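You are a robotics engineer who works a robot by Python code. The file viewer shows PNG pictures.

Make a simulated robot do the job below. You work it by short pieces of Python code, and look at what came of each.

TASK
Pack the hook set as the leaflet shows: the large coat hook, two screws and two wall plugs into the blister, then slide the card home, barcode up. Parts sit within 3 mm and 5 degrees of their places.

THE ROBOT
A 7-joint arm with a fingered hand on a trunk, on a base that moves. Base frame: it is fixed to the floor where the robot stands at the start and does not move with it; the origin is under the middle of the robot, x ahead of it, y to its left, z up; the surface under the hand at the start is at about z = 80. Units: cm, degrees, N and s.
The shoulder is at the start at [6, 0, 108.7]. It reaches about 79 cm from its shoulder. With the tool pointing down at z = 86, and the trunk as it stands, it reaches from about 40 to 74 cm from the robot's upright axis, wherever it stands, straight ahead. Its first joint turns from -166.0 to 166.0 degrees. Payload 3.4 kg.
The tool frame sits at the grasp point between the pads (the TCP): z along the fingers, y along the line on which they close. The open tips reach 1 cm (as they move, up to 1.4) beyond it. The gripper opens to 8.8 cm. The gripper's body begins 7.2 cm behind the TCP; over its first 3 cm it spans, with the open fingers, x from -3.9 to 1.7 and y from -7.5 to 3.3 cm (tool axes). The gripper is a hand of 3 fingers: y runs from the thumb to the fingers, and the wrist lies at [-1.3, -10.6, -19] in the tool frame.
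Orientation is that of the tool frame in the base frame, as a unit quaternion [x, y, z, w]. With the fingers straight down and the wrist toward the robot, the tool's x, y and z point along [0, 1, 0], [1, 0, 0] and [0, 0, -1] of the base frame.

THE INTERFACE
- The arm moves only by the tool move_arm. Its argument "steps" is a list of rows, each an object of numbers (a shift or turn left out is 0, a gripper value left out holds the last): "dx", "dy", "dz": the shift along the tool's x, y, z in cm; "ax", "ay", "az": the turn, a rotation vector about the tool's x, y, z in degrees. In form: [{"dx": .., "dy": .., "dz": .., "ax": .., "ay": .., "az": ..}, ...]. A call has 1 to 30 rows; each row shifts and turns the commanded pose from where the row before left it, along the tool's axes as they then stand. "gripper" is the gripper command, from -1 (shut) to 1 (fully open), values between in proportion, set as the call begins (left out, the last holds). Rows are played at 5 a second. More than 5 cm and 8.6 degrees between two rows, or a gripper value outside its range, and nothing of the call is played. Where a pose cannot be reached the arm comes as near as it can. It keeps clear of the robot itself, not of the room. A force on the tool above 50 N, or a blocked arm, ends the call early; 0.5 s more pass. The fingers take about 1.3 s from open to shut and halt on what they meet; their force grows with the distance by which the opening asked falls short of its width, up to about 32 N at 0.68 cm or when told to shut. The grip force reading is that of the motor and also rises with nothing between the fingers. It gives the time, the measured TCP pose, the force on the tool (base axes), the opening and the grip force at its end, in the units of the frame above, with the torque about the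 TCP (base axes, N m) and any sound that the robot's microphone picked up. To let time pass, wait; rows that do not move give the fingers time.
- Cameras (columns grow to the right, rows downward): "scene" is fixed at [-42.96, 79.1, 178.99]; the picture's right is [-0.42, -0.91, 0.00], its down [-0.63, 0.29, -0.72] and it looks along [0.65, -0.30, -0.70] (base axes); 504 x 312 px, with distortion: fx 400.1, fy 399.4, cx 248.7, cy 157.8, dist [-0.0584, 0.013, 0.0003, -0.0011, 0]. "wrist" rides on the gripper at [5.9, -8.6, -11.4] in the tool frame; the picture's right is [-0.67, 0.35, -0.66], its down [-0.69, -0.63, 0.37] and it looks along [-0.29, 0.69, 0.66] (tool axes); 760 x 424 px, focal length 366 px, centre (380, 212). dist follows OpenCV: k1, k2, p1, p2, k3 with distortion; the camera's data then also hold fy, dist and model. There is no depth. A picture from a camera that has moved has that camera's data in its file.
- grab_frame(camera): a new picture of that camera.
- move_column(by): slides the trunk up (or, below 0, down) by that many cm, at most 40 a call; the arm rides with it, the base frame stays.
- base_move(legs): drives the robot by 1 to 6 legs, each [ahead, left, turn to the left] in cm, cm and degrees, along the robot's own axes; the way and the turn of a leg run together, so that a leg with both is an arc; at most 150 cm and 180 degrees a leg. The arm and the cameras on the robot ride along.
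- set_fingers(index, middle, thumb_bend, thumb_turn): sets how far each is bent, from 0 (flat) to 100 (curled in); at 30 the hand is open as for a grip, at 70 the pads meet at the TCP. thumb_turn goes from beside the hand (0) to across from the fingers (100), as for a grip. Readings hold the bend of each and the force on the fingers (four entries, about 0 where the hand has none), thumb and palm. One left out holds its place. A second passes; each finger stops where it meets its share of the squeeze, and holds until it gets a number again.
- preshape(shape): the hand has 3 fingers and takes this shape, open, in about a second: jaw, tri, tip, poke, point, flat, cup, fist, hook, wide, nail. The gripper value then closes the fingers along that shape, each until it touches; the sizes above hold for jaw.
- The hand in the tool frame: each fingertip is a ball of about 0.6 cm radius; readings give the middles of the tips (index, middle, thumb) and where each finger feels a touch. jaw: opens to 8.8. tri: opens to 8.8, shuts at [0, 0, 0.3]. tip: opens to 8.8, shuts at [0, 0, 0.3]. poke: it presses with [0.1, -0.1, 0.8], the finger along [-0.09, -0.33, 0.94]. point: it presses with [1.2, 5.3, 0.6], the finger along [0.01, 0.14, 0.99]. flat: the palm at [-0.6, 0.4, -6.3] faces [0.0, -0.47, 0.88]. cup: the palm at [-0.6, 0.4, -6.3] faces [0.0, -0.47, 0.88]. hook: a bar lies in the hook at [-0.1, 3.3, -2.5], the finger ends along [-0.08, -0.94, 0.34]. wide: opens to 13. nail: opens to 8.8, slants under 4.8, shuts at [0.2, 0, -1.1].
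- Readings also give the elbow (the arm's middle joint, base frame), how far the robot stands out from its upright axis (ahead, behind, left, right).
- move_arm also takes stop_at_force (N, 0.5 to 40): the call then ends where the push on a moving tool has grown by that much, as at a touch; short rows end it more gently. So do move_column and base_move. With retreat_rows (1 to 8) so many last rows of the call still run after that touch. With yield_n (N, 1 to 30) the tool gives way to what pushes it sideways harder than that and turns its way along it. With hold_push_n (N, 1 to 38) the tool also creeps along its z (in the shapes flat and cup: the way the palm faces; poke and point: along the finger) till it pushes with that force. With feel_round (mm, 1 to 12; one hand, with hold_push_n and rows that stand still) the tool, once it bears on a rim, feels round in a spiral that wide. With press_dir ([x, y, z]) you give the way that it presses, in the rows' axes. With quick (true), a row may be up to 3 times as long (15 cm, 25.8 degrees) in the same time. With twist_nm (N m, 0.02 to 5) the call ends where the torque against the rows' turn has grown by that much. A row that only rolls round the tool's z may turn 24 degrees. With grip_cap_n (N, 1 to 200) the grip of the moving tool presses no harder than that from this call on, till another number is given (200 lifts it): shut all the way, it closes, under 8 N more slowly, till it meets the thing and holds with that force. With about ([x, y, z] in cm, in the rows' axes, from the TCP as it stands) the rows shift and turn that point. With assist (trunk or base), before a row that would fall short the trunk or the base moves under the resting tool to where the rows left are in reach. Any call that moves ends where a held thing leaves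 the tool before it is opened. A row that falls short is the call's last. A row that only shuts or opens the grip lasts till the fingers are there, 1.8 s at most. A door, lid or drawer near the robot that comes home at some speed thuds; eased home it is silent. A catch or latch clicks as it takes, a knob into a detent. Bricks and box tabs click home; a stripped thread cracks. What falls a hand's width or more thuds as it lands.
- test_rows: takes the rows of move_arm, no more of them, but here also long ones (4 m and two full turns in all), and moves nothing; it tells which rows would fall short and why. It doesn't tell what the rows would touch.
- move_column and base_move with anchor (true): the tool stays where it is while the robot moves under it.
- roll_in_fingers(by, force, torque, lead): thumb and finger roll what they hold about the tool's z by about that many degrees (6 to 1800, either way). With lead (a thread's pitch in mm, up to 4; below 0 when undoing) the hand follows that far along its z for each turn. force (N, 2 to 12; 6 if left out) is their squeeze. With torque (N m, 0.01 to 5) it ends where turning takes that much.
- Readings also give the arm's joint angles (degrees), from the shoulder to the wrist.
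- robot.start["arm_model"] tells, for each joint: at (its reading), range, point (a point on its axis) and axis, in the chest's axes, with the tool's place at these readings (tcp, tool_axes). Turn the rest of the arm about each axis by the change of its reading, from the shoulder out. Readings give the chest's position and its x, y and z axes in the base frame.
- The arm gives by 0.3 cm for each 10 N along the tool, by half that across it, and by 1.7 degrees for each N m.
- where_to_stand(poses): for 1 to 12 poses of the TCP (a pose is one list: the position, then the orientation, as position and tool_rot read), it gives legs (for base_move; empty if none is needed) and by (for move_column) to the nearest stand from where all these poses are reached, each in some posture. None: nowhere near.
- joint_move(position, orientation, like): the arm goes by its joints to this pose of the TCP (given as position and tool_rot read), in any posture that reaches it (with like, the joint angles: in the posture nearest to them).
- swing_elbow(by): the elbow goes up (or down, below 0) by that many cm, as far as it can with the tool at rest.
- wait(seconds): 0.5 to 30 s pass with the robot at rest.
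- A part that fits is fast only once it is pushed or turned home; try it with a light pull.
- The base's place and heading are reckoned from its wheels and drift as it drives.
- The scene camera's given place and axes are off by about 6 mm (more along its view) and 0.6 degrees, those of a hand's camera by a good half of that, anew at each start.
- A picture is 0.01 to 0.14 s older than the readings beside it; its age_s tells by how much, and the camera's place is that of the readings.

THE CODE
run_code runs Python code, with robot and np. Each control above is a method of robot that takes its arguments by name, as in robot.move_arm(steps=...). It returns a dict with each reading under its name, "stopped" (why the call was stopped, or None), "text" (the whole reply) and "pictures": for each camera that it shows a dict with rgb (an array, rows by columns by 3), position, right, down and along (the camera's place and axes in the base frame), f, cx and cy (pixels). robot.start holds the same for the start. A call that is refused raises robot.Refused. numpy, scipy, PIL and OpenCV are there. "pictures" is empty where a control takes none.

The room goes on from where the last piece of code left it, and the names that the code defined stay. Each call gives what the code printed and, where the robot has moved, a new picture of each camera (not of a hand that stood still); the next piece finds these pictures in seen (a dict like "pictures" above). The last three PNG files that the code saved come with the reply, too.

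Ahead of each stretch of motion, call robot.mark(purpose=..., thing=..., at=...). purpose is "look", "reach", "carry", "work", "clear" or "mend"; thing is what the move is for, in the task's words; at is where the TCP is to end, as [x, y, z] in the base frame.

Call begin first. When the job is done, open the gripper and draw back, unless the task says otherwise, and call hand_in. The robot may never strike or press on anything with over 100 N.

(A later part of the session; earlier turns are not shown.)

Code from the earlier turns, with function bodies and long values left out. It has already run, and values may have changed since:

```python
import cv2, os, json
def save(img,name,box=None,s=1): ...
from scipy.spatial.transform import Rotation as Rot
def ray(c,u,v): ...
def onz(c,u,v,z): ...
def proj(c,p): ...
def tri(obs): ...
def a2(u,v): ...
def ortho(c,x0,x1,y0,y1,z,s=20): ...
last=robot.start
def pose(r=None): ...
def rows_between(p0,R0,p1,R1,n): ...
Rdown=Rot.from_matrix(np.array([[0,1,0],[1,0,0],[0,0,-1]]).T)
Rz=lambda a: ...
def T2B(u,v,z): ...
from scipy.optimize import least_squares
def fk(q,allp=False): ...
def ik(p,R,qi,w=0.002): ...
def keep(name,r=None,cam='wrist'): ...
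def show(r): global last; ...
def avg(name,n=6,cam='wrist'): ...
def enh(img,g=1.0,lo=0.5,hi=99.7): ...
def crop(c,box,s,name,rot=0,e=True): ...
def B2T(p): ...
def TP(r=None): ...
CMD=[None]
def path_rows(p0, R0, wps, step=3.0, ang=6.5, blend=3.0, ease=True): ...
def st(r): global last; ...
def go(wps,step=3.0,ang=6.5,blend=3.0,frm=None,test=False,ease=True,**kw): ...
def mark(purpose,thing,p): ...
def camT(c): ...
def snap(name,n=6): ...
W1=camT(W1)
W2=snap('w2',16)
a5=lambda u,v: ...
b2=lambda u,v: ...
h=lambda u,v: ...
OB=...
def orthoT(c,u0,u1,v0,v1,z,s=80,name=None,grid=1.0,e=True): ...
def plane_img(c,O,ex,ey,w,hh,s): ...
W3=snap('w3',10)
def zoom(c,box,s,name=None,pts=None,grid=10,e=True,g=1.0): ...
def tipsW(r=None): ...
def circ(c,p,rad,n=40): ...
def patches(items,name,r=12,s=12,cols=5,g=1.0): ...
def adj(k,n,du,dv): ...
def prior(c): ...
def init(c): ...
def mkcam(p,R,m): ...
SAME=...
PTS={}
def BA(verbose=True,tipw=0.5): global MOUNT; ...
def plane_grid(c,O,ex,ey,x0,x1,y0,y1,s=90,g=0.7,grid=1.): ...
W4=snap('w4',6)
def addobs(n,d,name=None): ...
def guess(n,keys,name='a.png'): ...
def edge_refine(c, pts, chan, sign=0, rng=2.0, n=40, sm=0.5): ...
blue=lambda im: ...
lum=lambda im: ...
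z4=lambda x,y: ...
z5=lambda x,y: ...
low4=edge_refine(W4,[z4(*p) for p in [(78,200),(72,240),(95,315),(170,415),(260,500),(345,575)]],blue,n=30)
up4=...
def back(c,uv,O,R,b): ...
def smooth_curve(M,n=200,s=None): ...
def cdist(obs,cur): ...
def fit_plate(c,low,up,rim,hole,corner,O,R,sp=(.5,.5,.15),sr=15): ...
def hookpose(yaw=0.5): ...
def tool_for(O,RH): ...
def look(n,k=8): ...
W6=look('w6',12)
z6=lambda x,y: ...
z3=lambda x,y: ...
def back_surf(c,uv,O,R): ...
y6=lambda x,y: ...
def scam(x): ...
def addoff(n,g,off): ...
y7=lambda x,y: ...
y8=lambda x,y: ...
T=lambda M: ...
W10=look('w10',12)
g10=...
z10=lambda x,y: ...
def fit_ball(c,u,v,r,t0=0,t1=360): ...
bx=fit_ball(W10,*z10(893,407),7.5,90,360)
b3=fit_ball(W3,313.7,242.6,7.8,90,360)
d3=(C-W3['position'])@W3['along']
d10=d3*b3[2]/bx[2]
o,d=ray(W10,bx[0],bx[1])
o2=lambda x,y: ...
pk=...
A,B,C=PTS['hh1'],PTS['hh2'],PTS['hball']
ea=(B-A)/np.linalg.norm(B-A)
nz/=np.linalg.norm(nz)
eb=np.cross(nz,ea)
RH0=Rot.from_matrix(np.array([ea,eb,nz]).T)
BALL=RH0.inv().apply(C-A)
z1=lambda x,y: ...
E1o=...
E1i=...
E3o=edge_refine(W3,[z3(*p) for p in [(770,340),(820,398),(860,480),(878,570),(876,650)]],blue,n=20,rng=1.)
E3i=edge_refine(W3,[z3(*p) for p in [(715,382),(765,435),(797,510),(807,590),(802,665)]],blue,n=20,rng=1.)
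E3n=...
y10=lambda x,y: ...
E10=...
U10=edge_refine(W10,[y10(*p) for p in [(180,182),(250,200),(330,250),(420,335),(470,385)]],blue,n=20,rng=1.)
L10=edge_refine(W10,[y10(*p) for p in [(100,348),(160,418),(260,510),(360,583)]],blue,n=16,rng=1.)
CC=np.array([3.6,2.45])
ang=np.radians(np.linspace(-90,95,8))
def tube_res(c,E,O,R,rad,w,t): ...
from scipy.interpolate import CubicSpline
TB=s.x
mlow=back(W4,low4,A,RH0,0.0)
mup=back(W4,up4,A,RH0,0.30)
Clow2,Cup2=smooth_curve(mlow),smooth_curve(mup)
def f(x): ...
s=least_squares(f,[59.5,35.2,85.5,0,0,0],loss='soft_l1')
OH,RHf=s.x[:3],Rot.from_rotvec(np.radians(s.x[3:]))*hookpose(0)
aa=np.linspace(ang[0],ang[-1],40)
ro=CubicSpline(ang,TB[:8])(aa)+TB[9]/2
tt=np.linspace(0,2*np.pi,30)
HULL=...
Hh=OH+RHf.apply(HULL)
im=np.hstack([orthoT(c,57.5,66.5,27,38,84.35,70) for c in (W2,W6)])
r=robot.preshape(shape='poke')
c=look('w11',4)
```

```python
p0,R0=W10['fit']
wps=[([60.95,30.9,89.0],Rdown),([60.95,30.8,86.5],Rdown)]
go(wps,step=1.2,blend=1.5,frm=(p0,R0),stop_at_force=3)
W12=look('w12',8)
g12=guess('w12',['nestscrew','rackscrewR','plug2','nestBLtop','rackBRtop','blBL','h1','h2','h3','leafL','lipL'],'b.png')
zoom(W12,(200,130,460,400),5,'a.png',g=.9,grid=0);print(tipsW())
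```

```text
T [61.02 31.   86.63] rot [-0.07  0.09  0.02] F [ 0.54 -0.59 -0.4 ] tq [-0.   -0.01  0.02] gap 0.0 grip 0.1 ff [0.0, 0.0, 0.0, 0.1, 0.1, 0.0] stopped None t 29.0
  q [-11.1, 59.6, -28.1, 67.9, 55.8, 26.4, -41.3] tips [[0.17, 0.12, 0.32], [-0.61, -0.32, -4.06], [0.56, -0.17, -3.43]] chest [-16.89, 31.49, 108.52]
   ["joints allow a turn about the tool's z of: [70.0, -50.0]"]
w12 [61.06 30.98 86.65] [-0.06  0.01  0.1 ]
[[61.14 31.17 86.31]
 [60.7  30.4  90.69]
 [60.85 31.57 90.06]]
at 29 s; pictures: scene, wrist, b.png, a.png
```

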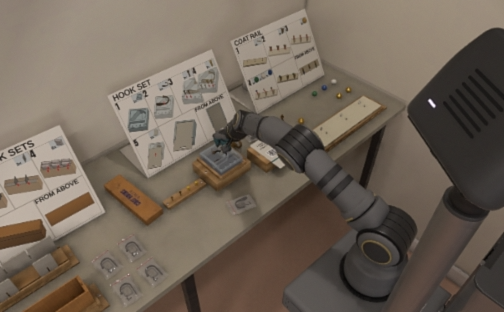

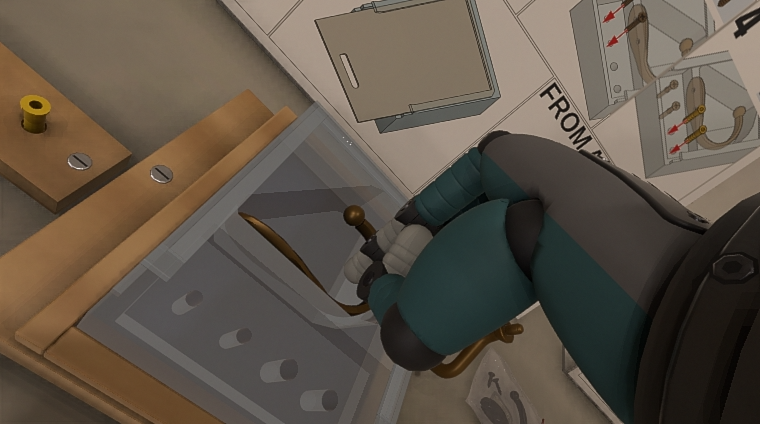

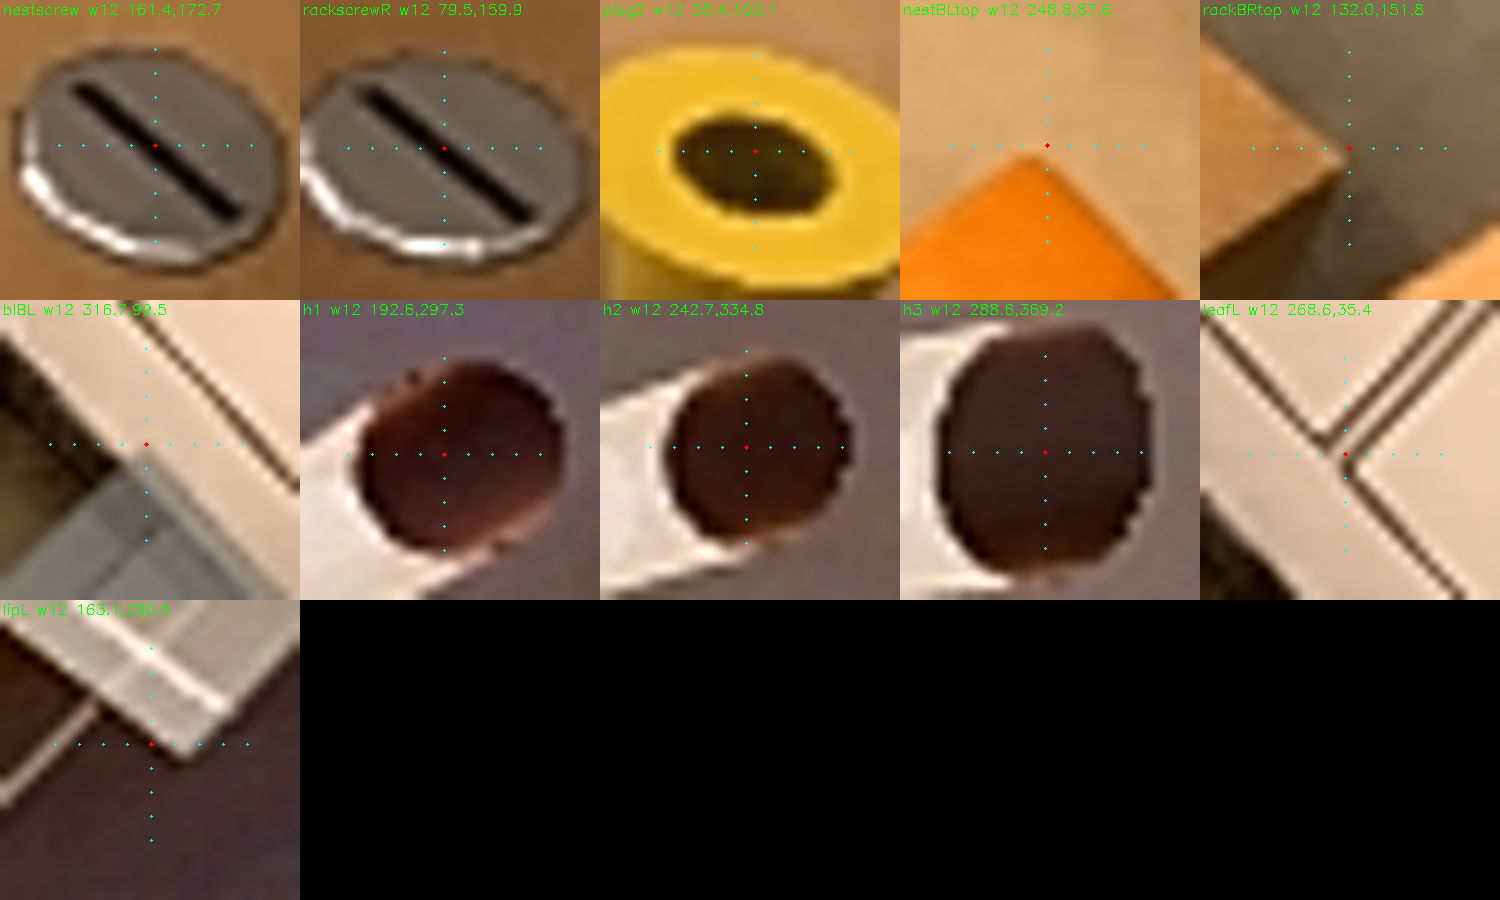

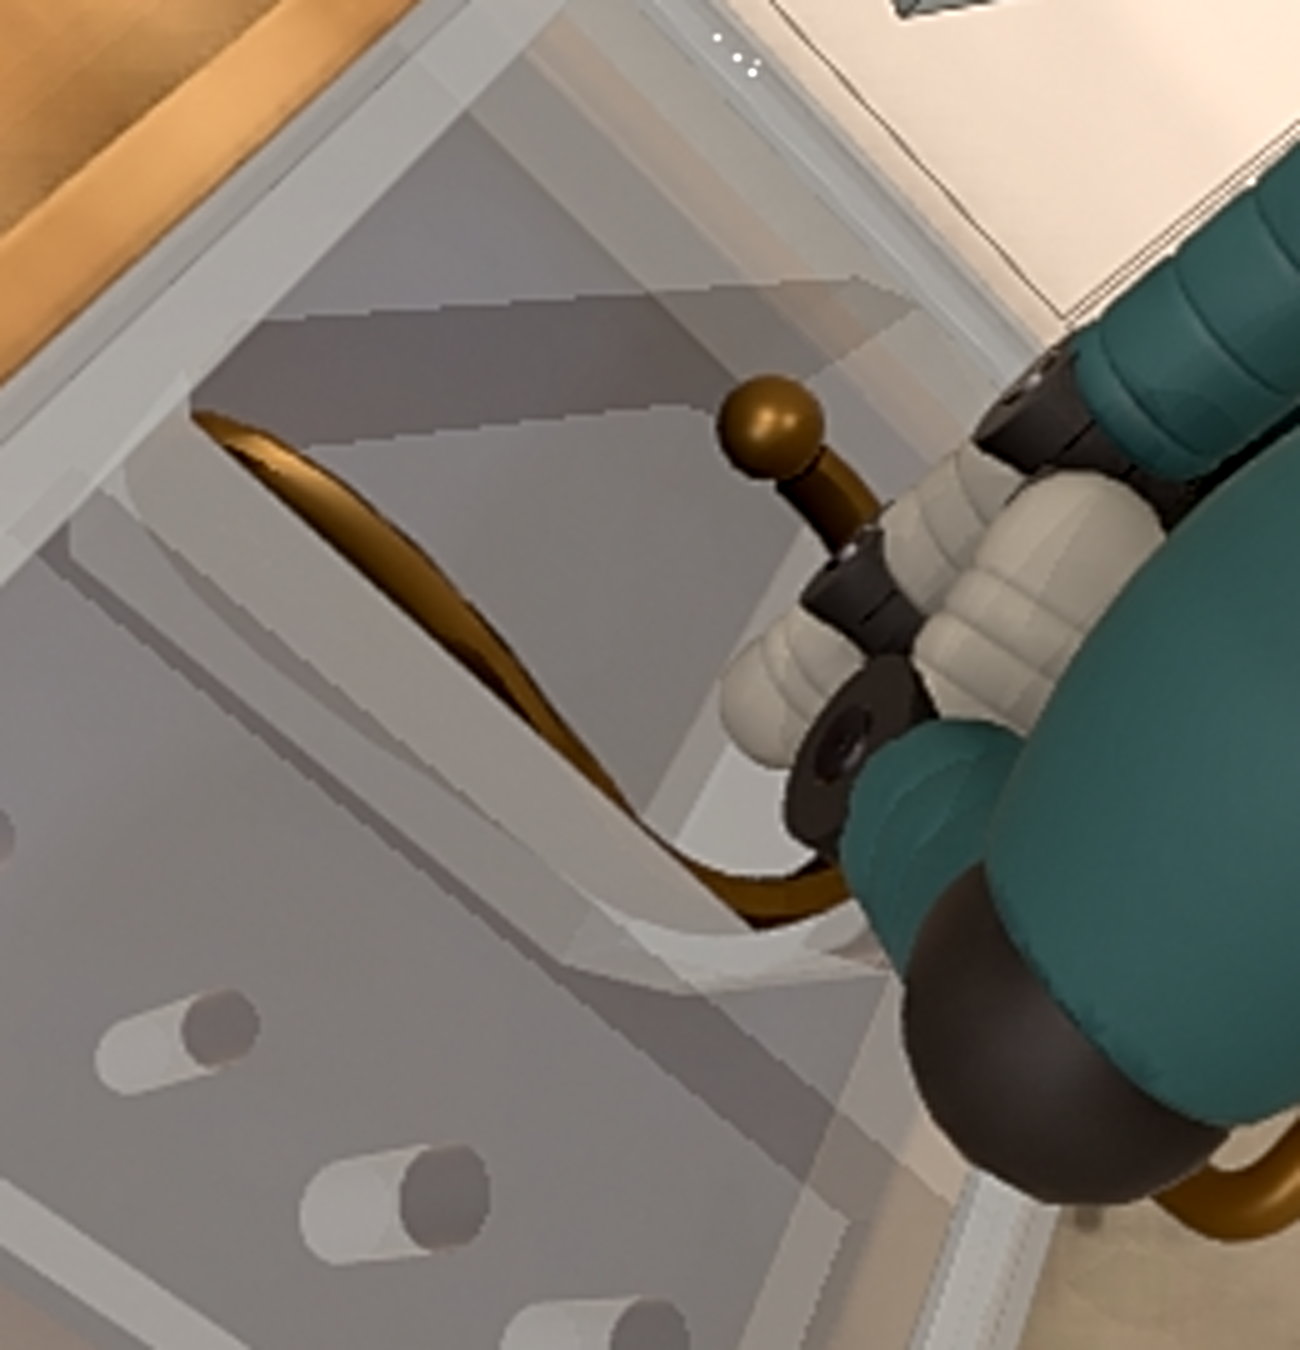

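```python
addoff('w12',g12,{'nestscrew':(-.5,1.2),'rackscrewR':(-.3,1.1),'plug2':(-.1,1.2),'nestBLtop':(-1.1,.7),'rackBRtop':(0,1.0),'leafL':(-.7,.6)})
BA(False)
z12=lambda x,y:(200+(x+.5)/5-.5,130+(y+.5)/5-.5)
b12=fit_ball(W12,*z12(771,427),10.5,90,360);print(b12,tri([(W10,*bx[:2]),(W12,*b12[:2])]))
p0,R0=W12['fit'];tip=p0+R0.apply(last['fingertips'][0]);print(tip)
d=np.array([61.33,30.0,86.08])-tip
mark('mend','large coat hook',p0+d)
go([(p0+[d[0],-.4,d[2]],R0),(p0+d,R0)],step=.25,blend=.1,frm=(p0,R0),stop_at_force=4)
W13=look('w13',8)
g13=guess('w13',['nestscrew','rackscrewR','plug2','nestBLtop','rackBRtop','blBL','h1','h2','h3','leafL','lipL'],'b.png')
zoom(W13,(180,110,440,380),5,'a.png',g=.9,grid=0);print(tipsW())
```

```text
cost 24.7 mount [-0.12 -0.02 -0.01 -0.23  0.1  -0.44  0.01 -0.03] sd [0.1  0.14 0.15 0.16 0.14 0.15]
w7 [-0.03  0.01  0.07  0.04  0.   -0.02] [59.73 34.32 88.69]
w8 [ 0.07 -0.05 -0.04 -0.08  0.04  0.04] [59.88 34.02 88.11]
tips [(1.7, -0.9), (-1.2, 1.4)]
[353.67 215.16  10.65] (array([64.31, 32.27, 85.32]), [array([0.1, 0.1]), array([-0.1, -0.1])])
[61.18 31.15 86.38]
T [61.07 29.84 86.26] rot [0.   0.   0.02] F [ 0.03 -0.22  0.3 ] tq [0.01 0.01 0.02] gap 0.0 grip 0.0 ff [0.1, 0.1, 0.0, 0.1, 0.0, 0.0] stopped None t 30.6
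  q [-9.2, 60.4, -27.1, 66.9, 56.1, 26.5, -42.7] tips [[0.17, 0.12, 0.32], [-0.61, -0.32, -4.06], [0.56, -0.17, -3.43]] chest [-16.89, 31.48, 108.52]
   ["joints allow a turn about the tool's z of: [70.0, -40.0]"]
w13 [61.12 29.9  86.23] [ 0.02 -0.06  0.13]
[[61.19 30.01 85.94]
 [60.75 29.23 90.32]
 [60.9  30.4  89.69]]
at 31 s; pictures: scene, wrist, b.png, a.png
```

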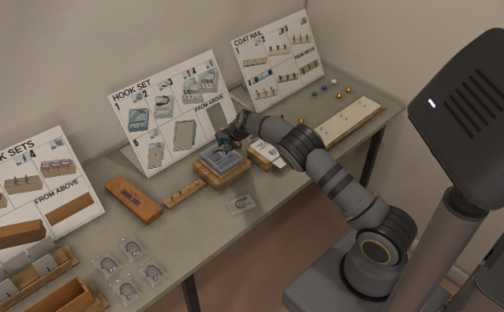

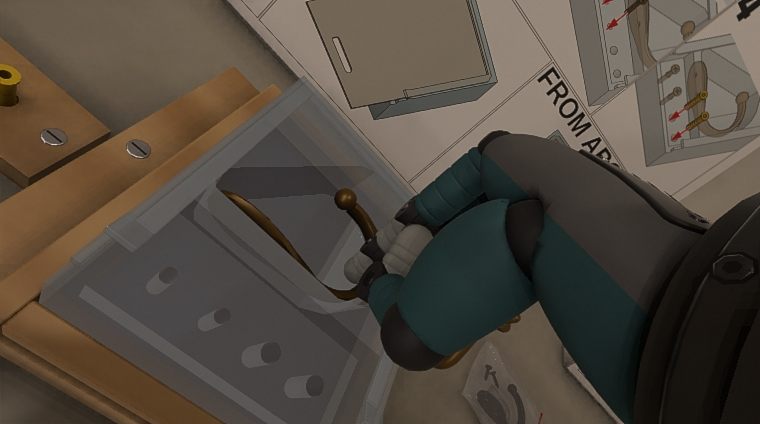

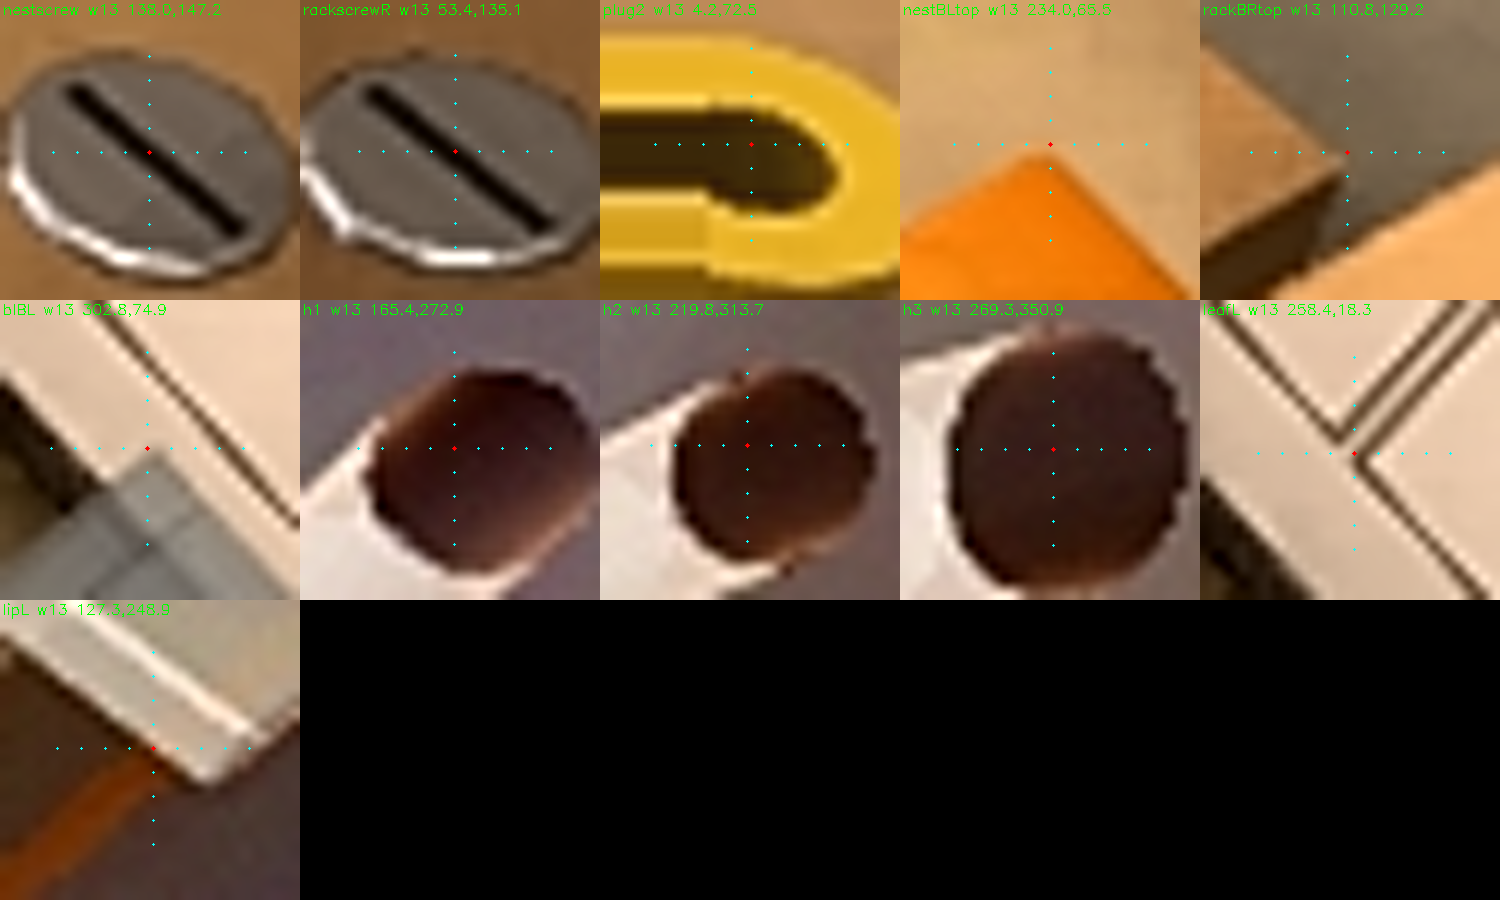

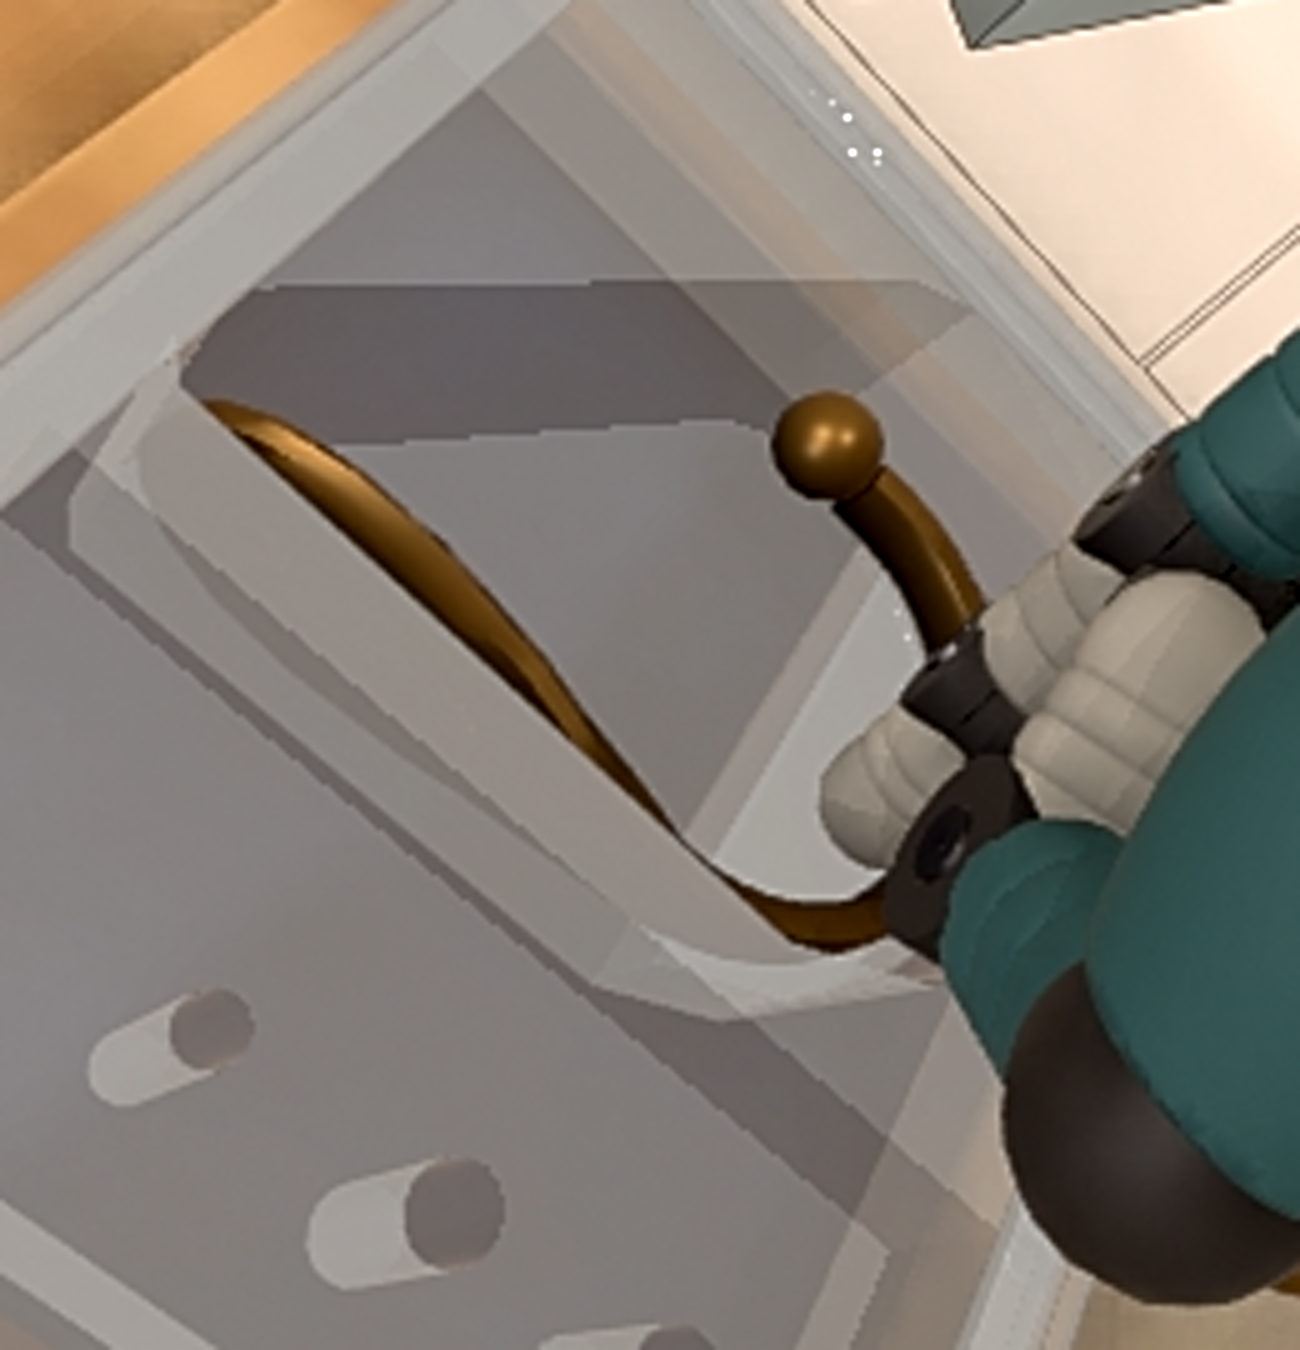

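```python
addoff('w13',g13,{'nestscrew':(0,1.3),'rackscrewR':(-.1,1.1),'nestBLtop':(-.6,.6),'rackBRtop':(0,.8),'leafL':(-.6,0)})
BA(False)
z13=lambda x,y:(180+(x+.5)/5-.5,110+(y+.5)/5-.5)
b13=fit_ball(W13,*z13(828,445),11,90,360);print(b13,[onz(c,*b[:2],85.4) for c,b in((W10,bx),(W12,b12),(W13,b13))])
im=np.hstack([orthoT(c,57.5,66.5,28,37.5,85.63,80) for c in (W12,W13)]);save(im,'a.png')
im=np.hstack([orthoT(W13,57.5,62,33,37.5,z,150,grid=.5) for z in (87.15,84.4)]);save(im,'b.png')
for c,g,o in ((W12,g12,{'h1':(1.3,.6),'h2':(1.,.5),'h3':(-.1,.2)}),(W13,g13,{'h1':(2.2,1.6),'h2':(2.2,1.9),'h3':(1.2,1.1)})):
    print([np.round(onz(c,g[k][0]+o[k][0],g[k][1]+o[k][1],PTS[k][2])-PTS[k],2) for k in o])
print(W13['fit'][0],W12['fit'][0])
```

```text
cost 25.5 mount [-0.12 -0.01 -0.02 -0.25  0.09 -0.44  0.02 -0.03] sd [0.1  0.14 0.15 0.15 0.13 0.15]
w7 [-0.03  0.01  0.06  0.03 -0.01 -0.01] [59.73 34.32 88.68]
w8 [ 0.06 -0.05 -0.05 -0.09  0.04  0.05] [59.88 34.02 88.1 ]
tips [(1.7, -0.9), (-1.2, 1.4)]
[345.01 198.83  11.02] [array([64.24, 32.31, 85.4 ]), array([64.23, 32.29, 85.4 ]), array([64.23, 32.17, 85.4 ])]
[array([ 0.04, -0.05,  0.  ]), array([ 0.03, -0.05,  0.  ]), array([ 0.02, -0.03,  0.  ])]
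[array([ 0.02, -0.05,  0.  ]), array([ 0.01, -0.07,  0.  ]), array([ 0.01, -0.05,  0.  ])]
[61.12 29.91 86.26] [61.06 30.98 86.7 ]
at 31 s; pictures: a.png, b.png
```

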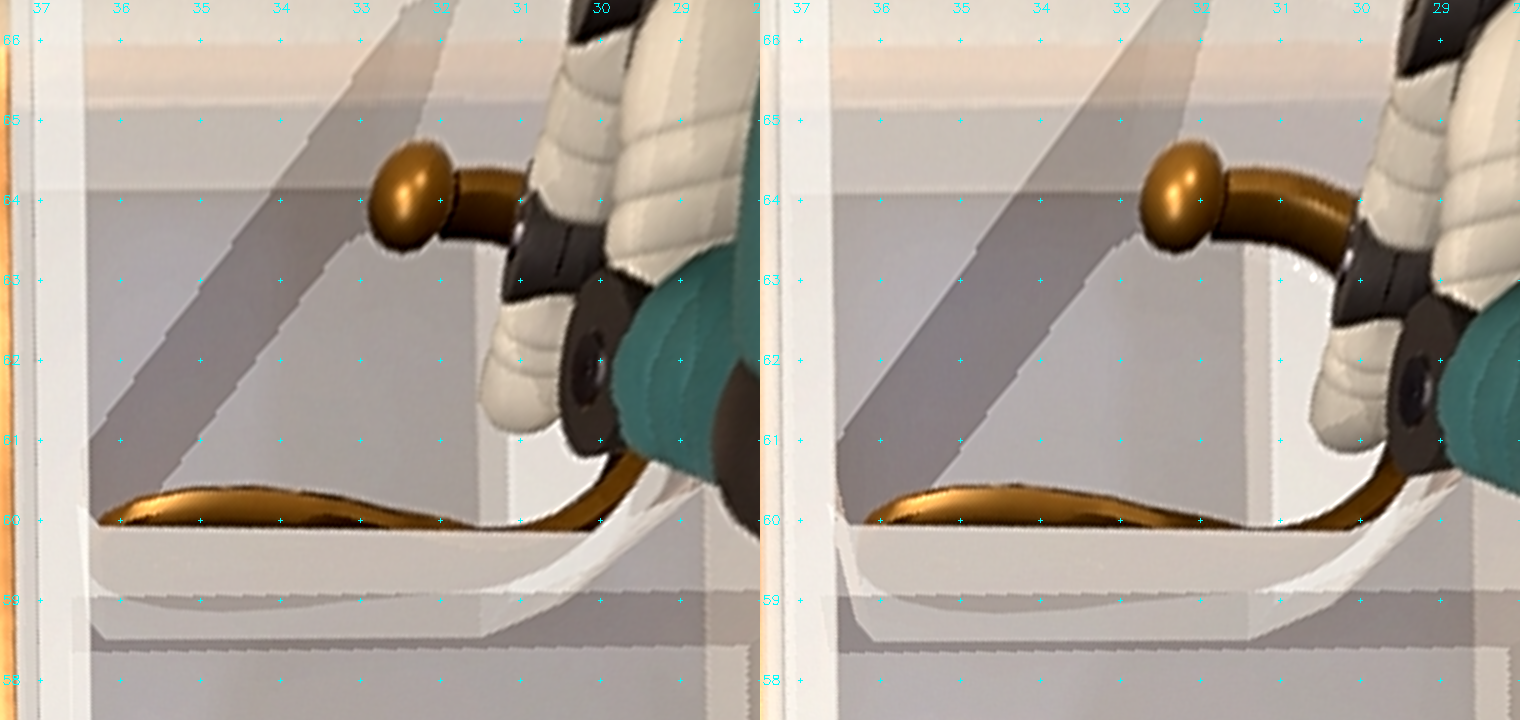

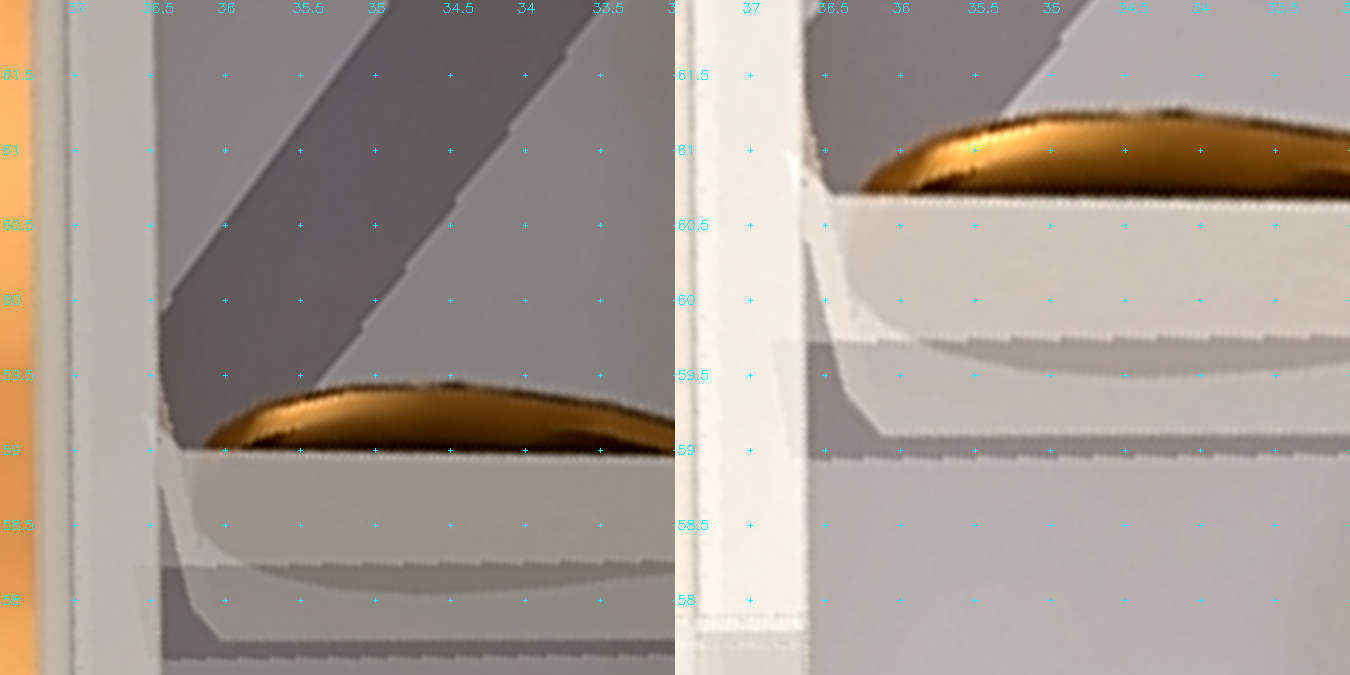

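```python
p0,R0=W13['fit']
mark('mend','large coat hook',p0+[0,-.11,0])
rows=rows_between(p0,R0,p0+[0,-.11,0],R0,1)+[{}]
up=np.array([59.5,33.5,91.5])
rows+=path_rows(p0+[0,-.11,0],R0,[(p0+[0,.5,.5],R0),(p0+[0,.8,3],R0),(up,Rdown)],step=1.5,blend=.8)
r=robot.move_arm(steps=rows);st(r);CMD[0]=(up,Rdown)
mark('reach','first screw',[59.4,53.3,83.0])
r=robot.preshape(shape='tip');st(r)
W14=look('w14',8)
g14=guess('w14',['nestscrew','rackscrewR','plug2','plug1','screw2','nestBLtop','rackBRtop','nestFLtop','h1','h2','h3','h4','leafL','lipL','fwallL'],'b.png')
zoom(W14,(160,150,440,424),5,'a.png',g=.9,grid=0);
```

```text
T [59.53 33.43 91.38] rot [-0.16  0.03  0.02] F [0.53 0.67 0.7 ] tq [0.   0.01 0.01] gap 0.0 grip 0.0 ff [0.1, 0.0, 0.1, 0.0, 0.1, 0.0] stopped None t 32.8
  q [-17.3, 51.1, -31.6, 75.1, 51.5, 28.0, -36.3] tips [[0.17, 0.12, 0.32], [-0.61, -0.32, -4.06], [0.56, -0.17, -3.43]] chest [-16.9, 31.49, 108.52]
   ["joints allow a turn about the tool's z of: [70.0, -60.0]"]
T [59.55 33.43 91.41] rot [-0.16  0.03  0.02] F [ 1.18 -0.9   0.1 ] tq [-0.02  0.02  0.01] gap 7.94 grip 0.1 ff [0.0, 0.0, 0.0, 0.1, 0.1, 0.0] stopped None t 33.7
  q [-17.3, 51.1, -31.6, 74.9, 51.5, 28.1, -36.3] tips [[0.01, 4.67, 0.28], [-0.61, -0.32, -4.06], [-0.06, -4.78, 0.18]] chest [-16.9, 31.49, 108.52]
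w14 [59.61 33.38 91.46] [-0.06 -0.01  0.13]
at 34 s; pictures: scene, wrist, b.png, a.png
```

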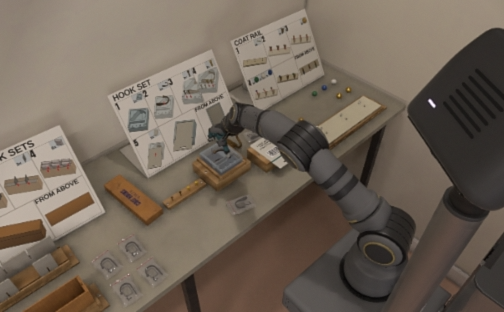

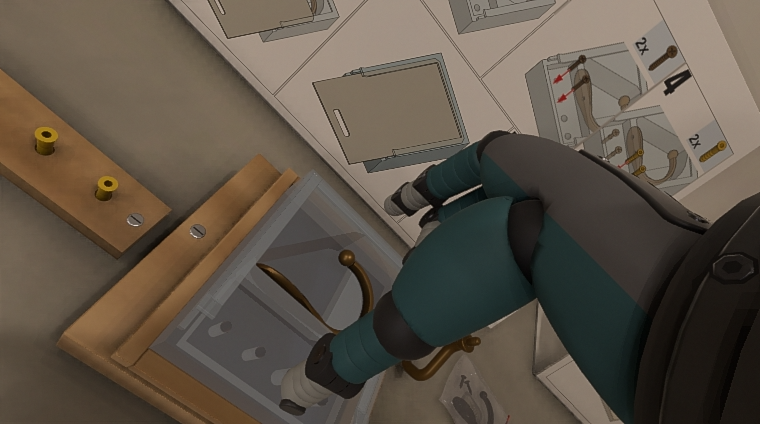

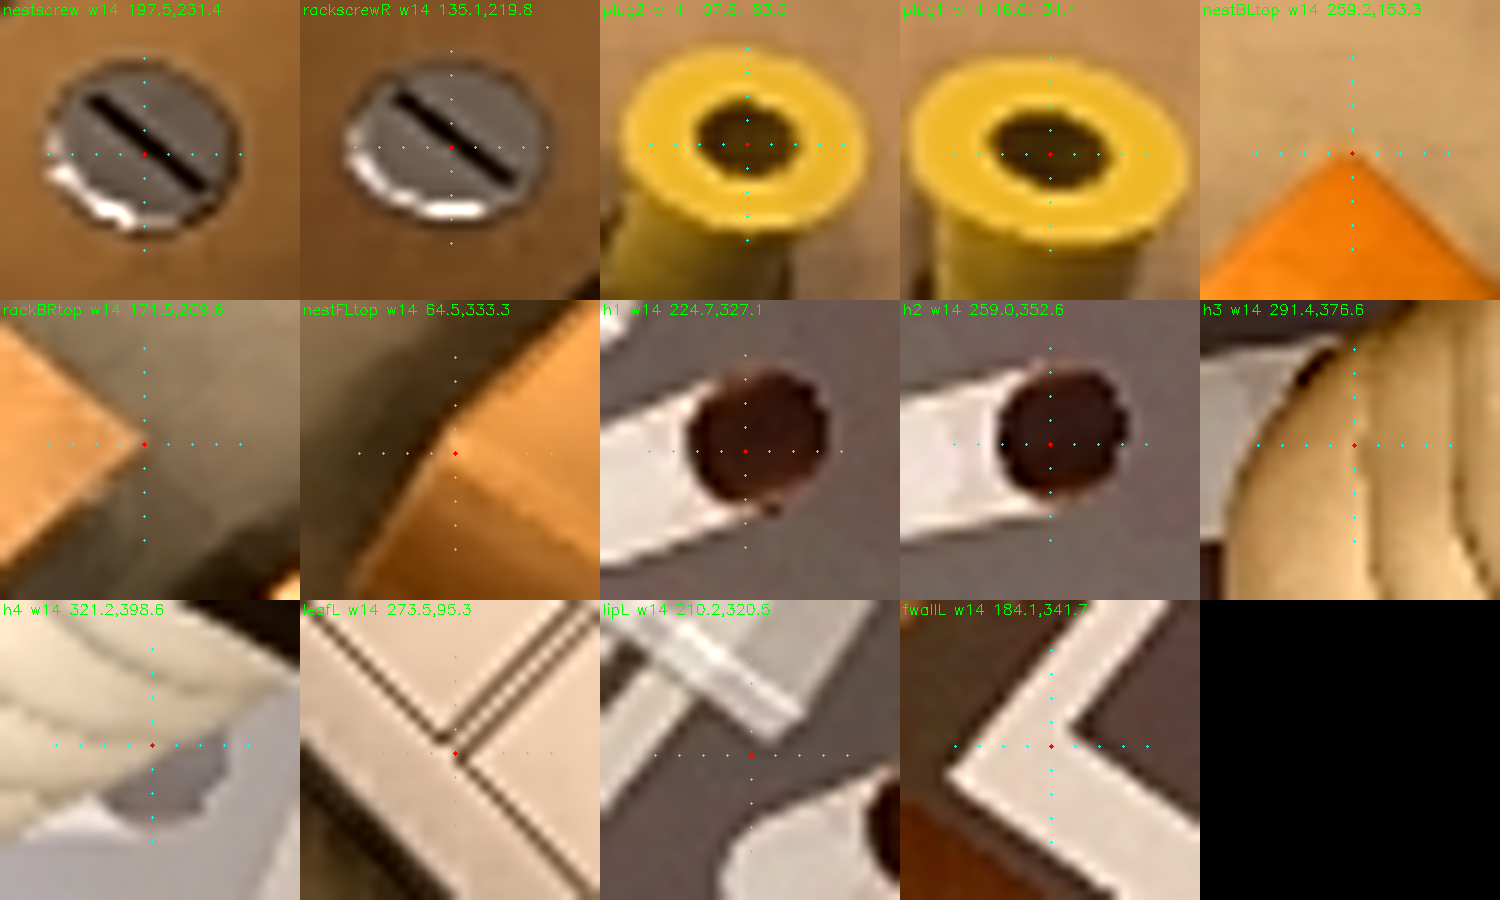

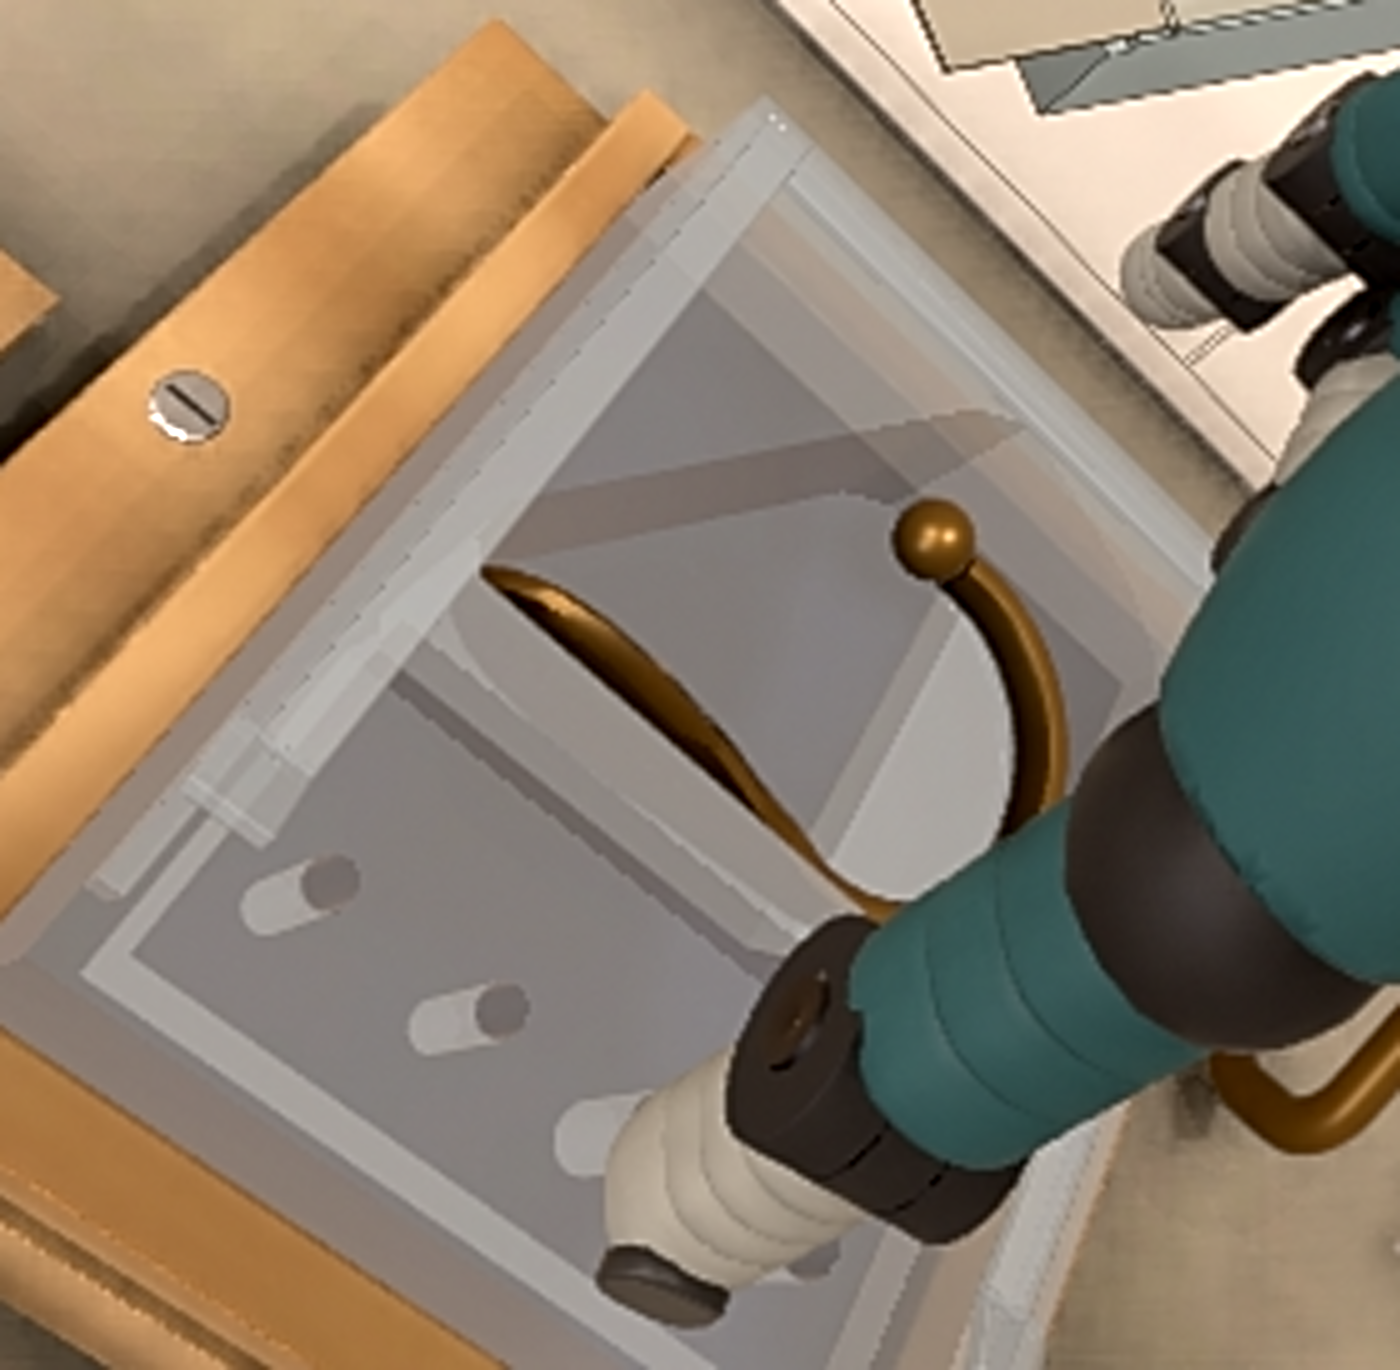

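```python
addoff('w14',g14,{'nestscrew':(-.1,-.4),'rackscrewR':(0,-.3),'plug2':(-.2,-.4),'plug1':(-.1,-.3),'nestBLtop':(0,-.3),'rackBRtop':(.2,-.3),'nestFLtop':(-.2,-.9),'leafL':(-.3,-.2)})
for k,k2 in (('h1','H1'),('h2','H2'),('h3','H3'),('h4','H4'),('fwallL','FwallL')): OB[k2]=[]
def ao(n,g,o):
    for k,(du,dv) in o.items():
        k2=k[0].upper()+k[1:];OB[k2]=[x for x in OB[k2] if x[0]!=n]+[(n,g[k][0]+du,g[k][1]+dv)]
ao('w10',g10,{'h1':(.6,-.2),'h2':(.8,-.1),'h3':(.5,-.2),'h4':(.5,0),'fwallL':(.3,-.2)});ao('w12',g12,{'h1':(1.3,.6),'h2':(1.,.5),'h3':(-.1,.2)});ao('w13',g13,{'h1':(2.2,1.6),'h2':(2.2,1.9),'h3':(1.2,1.1)});ao('w14',g14,{'h1':(1.,-1.),'h2':(1.,-.9),'fwallL':(1.5,-1.2)})
for k in ['H1','H2','H3','H4']: PTS[k]=PTS[k.lower()].copy()
PTS['FwallL']=PTS['fwallL'].copy()
SAME.append((2,['H1','H2','H3','H4','h1'],.02));SAME.append((2,['FwallL','fwallL'],.02))
BA(['H1','H2','H3','H4','h1','FwallL','screw2','plug1','plug2'])
z14=lambda x,y:(160+(x+.5)/5-.5,150+(y+.5)/5-.5)
b14=fit_ball(W14,*z14(934,540),8.2,90,360);print([onz(c,*b[:2],85.4) for c,b in((W10,bx),(W13,b13),(W14,b14))])
im=np.hstack([orthoT(c,57.5,66.5,28,37.5,85.63,80) for c in (W10,W14)]);save(im,'b.png')
tgt=np.array([58.6,52.0,86.5])
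go([([59,43,90.5],Rdown),(tgt,Rdown)],step=3,blend=5,frm=W14['fit'],gripper=-0.55)
W15=look('w15',8);zoom(W15,(200,150,480,400),5,'a.png',g=.8,pts=np.vstack([circ(W15,W15['fit'][0]+W15['fit'][1].apply(t),.6) for t in last['fingertips']]));
```

```text
cost 28.6 mount [-0.12 -0.01 -0.02 -0.26  0.08 -0.45  0.02 -0.02] sd [0.1  0.14 0.15 0.15 0.13 0.15]
w1 [-0.05 -0.03  0.   -0.08  0.07 -0.04] [ 33.84  41.04 108.07]
w10 [ 0.02 -0.03 -0.03  0.08  0.01  0.06] [57.41 32.82 92.85]
w12 [ 0.    0.    0.05 -0.   -0.   -0.  ] [61.07 30.98 86.7 ]
w13 [ 0.02  0.03  0.02 -0.05  0.04 -0.08] [61.14 29.92 86.24]
w14 [-0.03 -0.02  0.01  0.04 -0.02 -0.01] [59.58 33.35 91.47]
w2 [-0.02  0.03 -0.09 -0.04  0.02  0.05] [56.46 30.43 94.24]
w3 [ 0.01  0.02 -0.01  0.02  0.04 -0.  ] [43.6  54.91 88.39]
w4 [ 0.03 -0.    0.03  0.05 -0.04 -0.02] [43.83 56.82 82.31]
w6 [-0.01  0.05 -0.   -0.05 -0.05  0.  ] [60.18 34.09 90.8 ]
w7 [-0.03  0.01  0.06  0.03 -0.01 -0.01] [59.73 34.32 88.68]
w8 [ 0.06 -0.05 -0.05 -0.09  0.03  0.05] [59.88 34.02 88.1 ]
plug2 [59.48 43.69 82.84] [0.16 0.1  0.18] [(0.1, 0.1), (0.2, 0.1), (0.1, 0.1), (0.0, -0.1), (-0.3, -0.0), (0.1, -0.1), (-0.1, 0.1), (0.1, -0.0)]
plug1 [59.45 46.9  82.84] [0.16 0.1  0.18] [(0.1, 0.1), (-0.1, 0.0), (0.0, 0.0), (-0.1, -0.1), (0.1, -0.0)]
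h1 [56.53 35.47 85.85] [0.15 0.1  0.17] [(0.0, -0.2), (-0.0, 0.0), (0.1, 0.2), (-0.1, -0.1)]
screw2 [59.46 50.15 82.72] [0.17 0.11 0.19] [(0.1, -0.3), (-0.0, 0.1)]
H1 [56.57 35.44 85.85] [0.15 0.1  0.18] [(0.0, 0.0), (-0.1, -0.0), (0.0, 0.0), (0.1, 0.0)]
H2 [56.59 33.44 85.85] [0.15 0.1  0.18] [(-0.1, 0.1), (-0.0, 0.1), (-0.0, -0.2), (0.1, 0.1)]
H3 [56.6  31.46 85.85] [0.14 0.11 0.18] [(-0.2, 0.1), (0.1, -0.1), (0.0, 0.0)]
H4 [56.64 29.47 85.85] [0.15 0.11 0.18] [(0.0, -0.0)]
FwallL [54.87 36.61 87.13] [0.15 0.1  0.19] [(0.2, -0.1), (-0.2, 0.0)]
tips [(1.7, -0.9), (-1.2, 1.3)]
[array([64.23, 32.31, 85.4 ]), array([64.24, 32.19, 85.4 ]), array([64.21, 31.91, 85.4 ])]
T [58.48 52.02 86.52] rot [ 0.24  0.46 -0.39] F [0.63 0.01 0.6 ] tq [ 0.02 -0.01 -0.01] gap 1.79 grip 0.1 ff [0.0, 0.1, 0.0, 0.1, 0.1, 0.0] stopped None t 36.0
  q [-42.8, 64.2, -42.5, 68.7, 47.0, 26.1, -5.2] tips [[-0.04, 1.51, 0.32], [-0.68, -0.33, -3.93], [-0.05, -1.6, 0.28]] chest [-17.05, 31.56, 108.66]
   ["joints allow a turn about the tool's z of: [50.0, -70.0]"]
w15 [58.54 52.03 86.54] [ 0.23  0.35 -0.36]
at 36 s; pictures: scene, wrist, b.png, a.png
```

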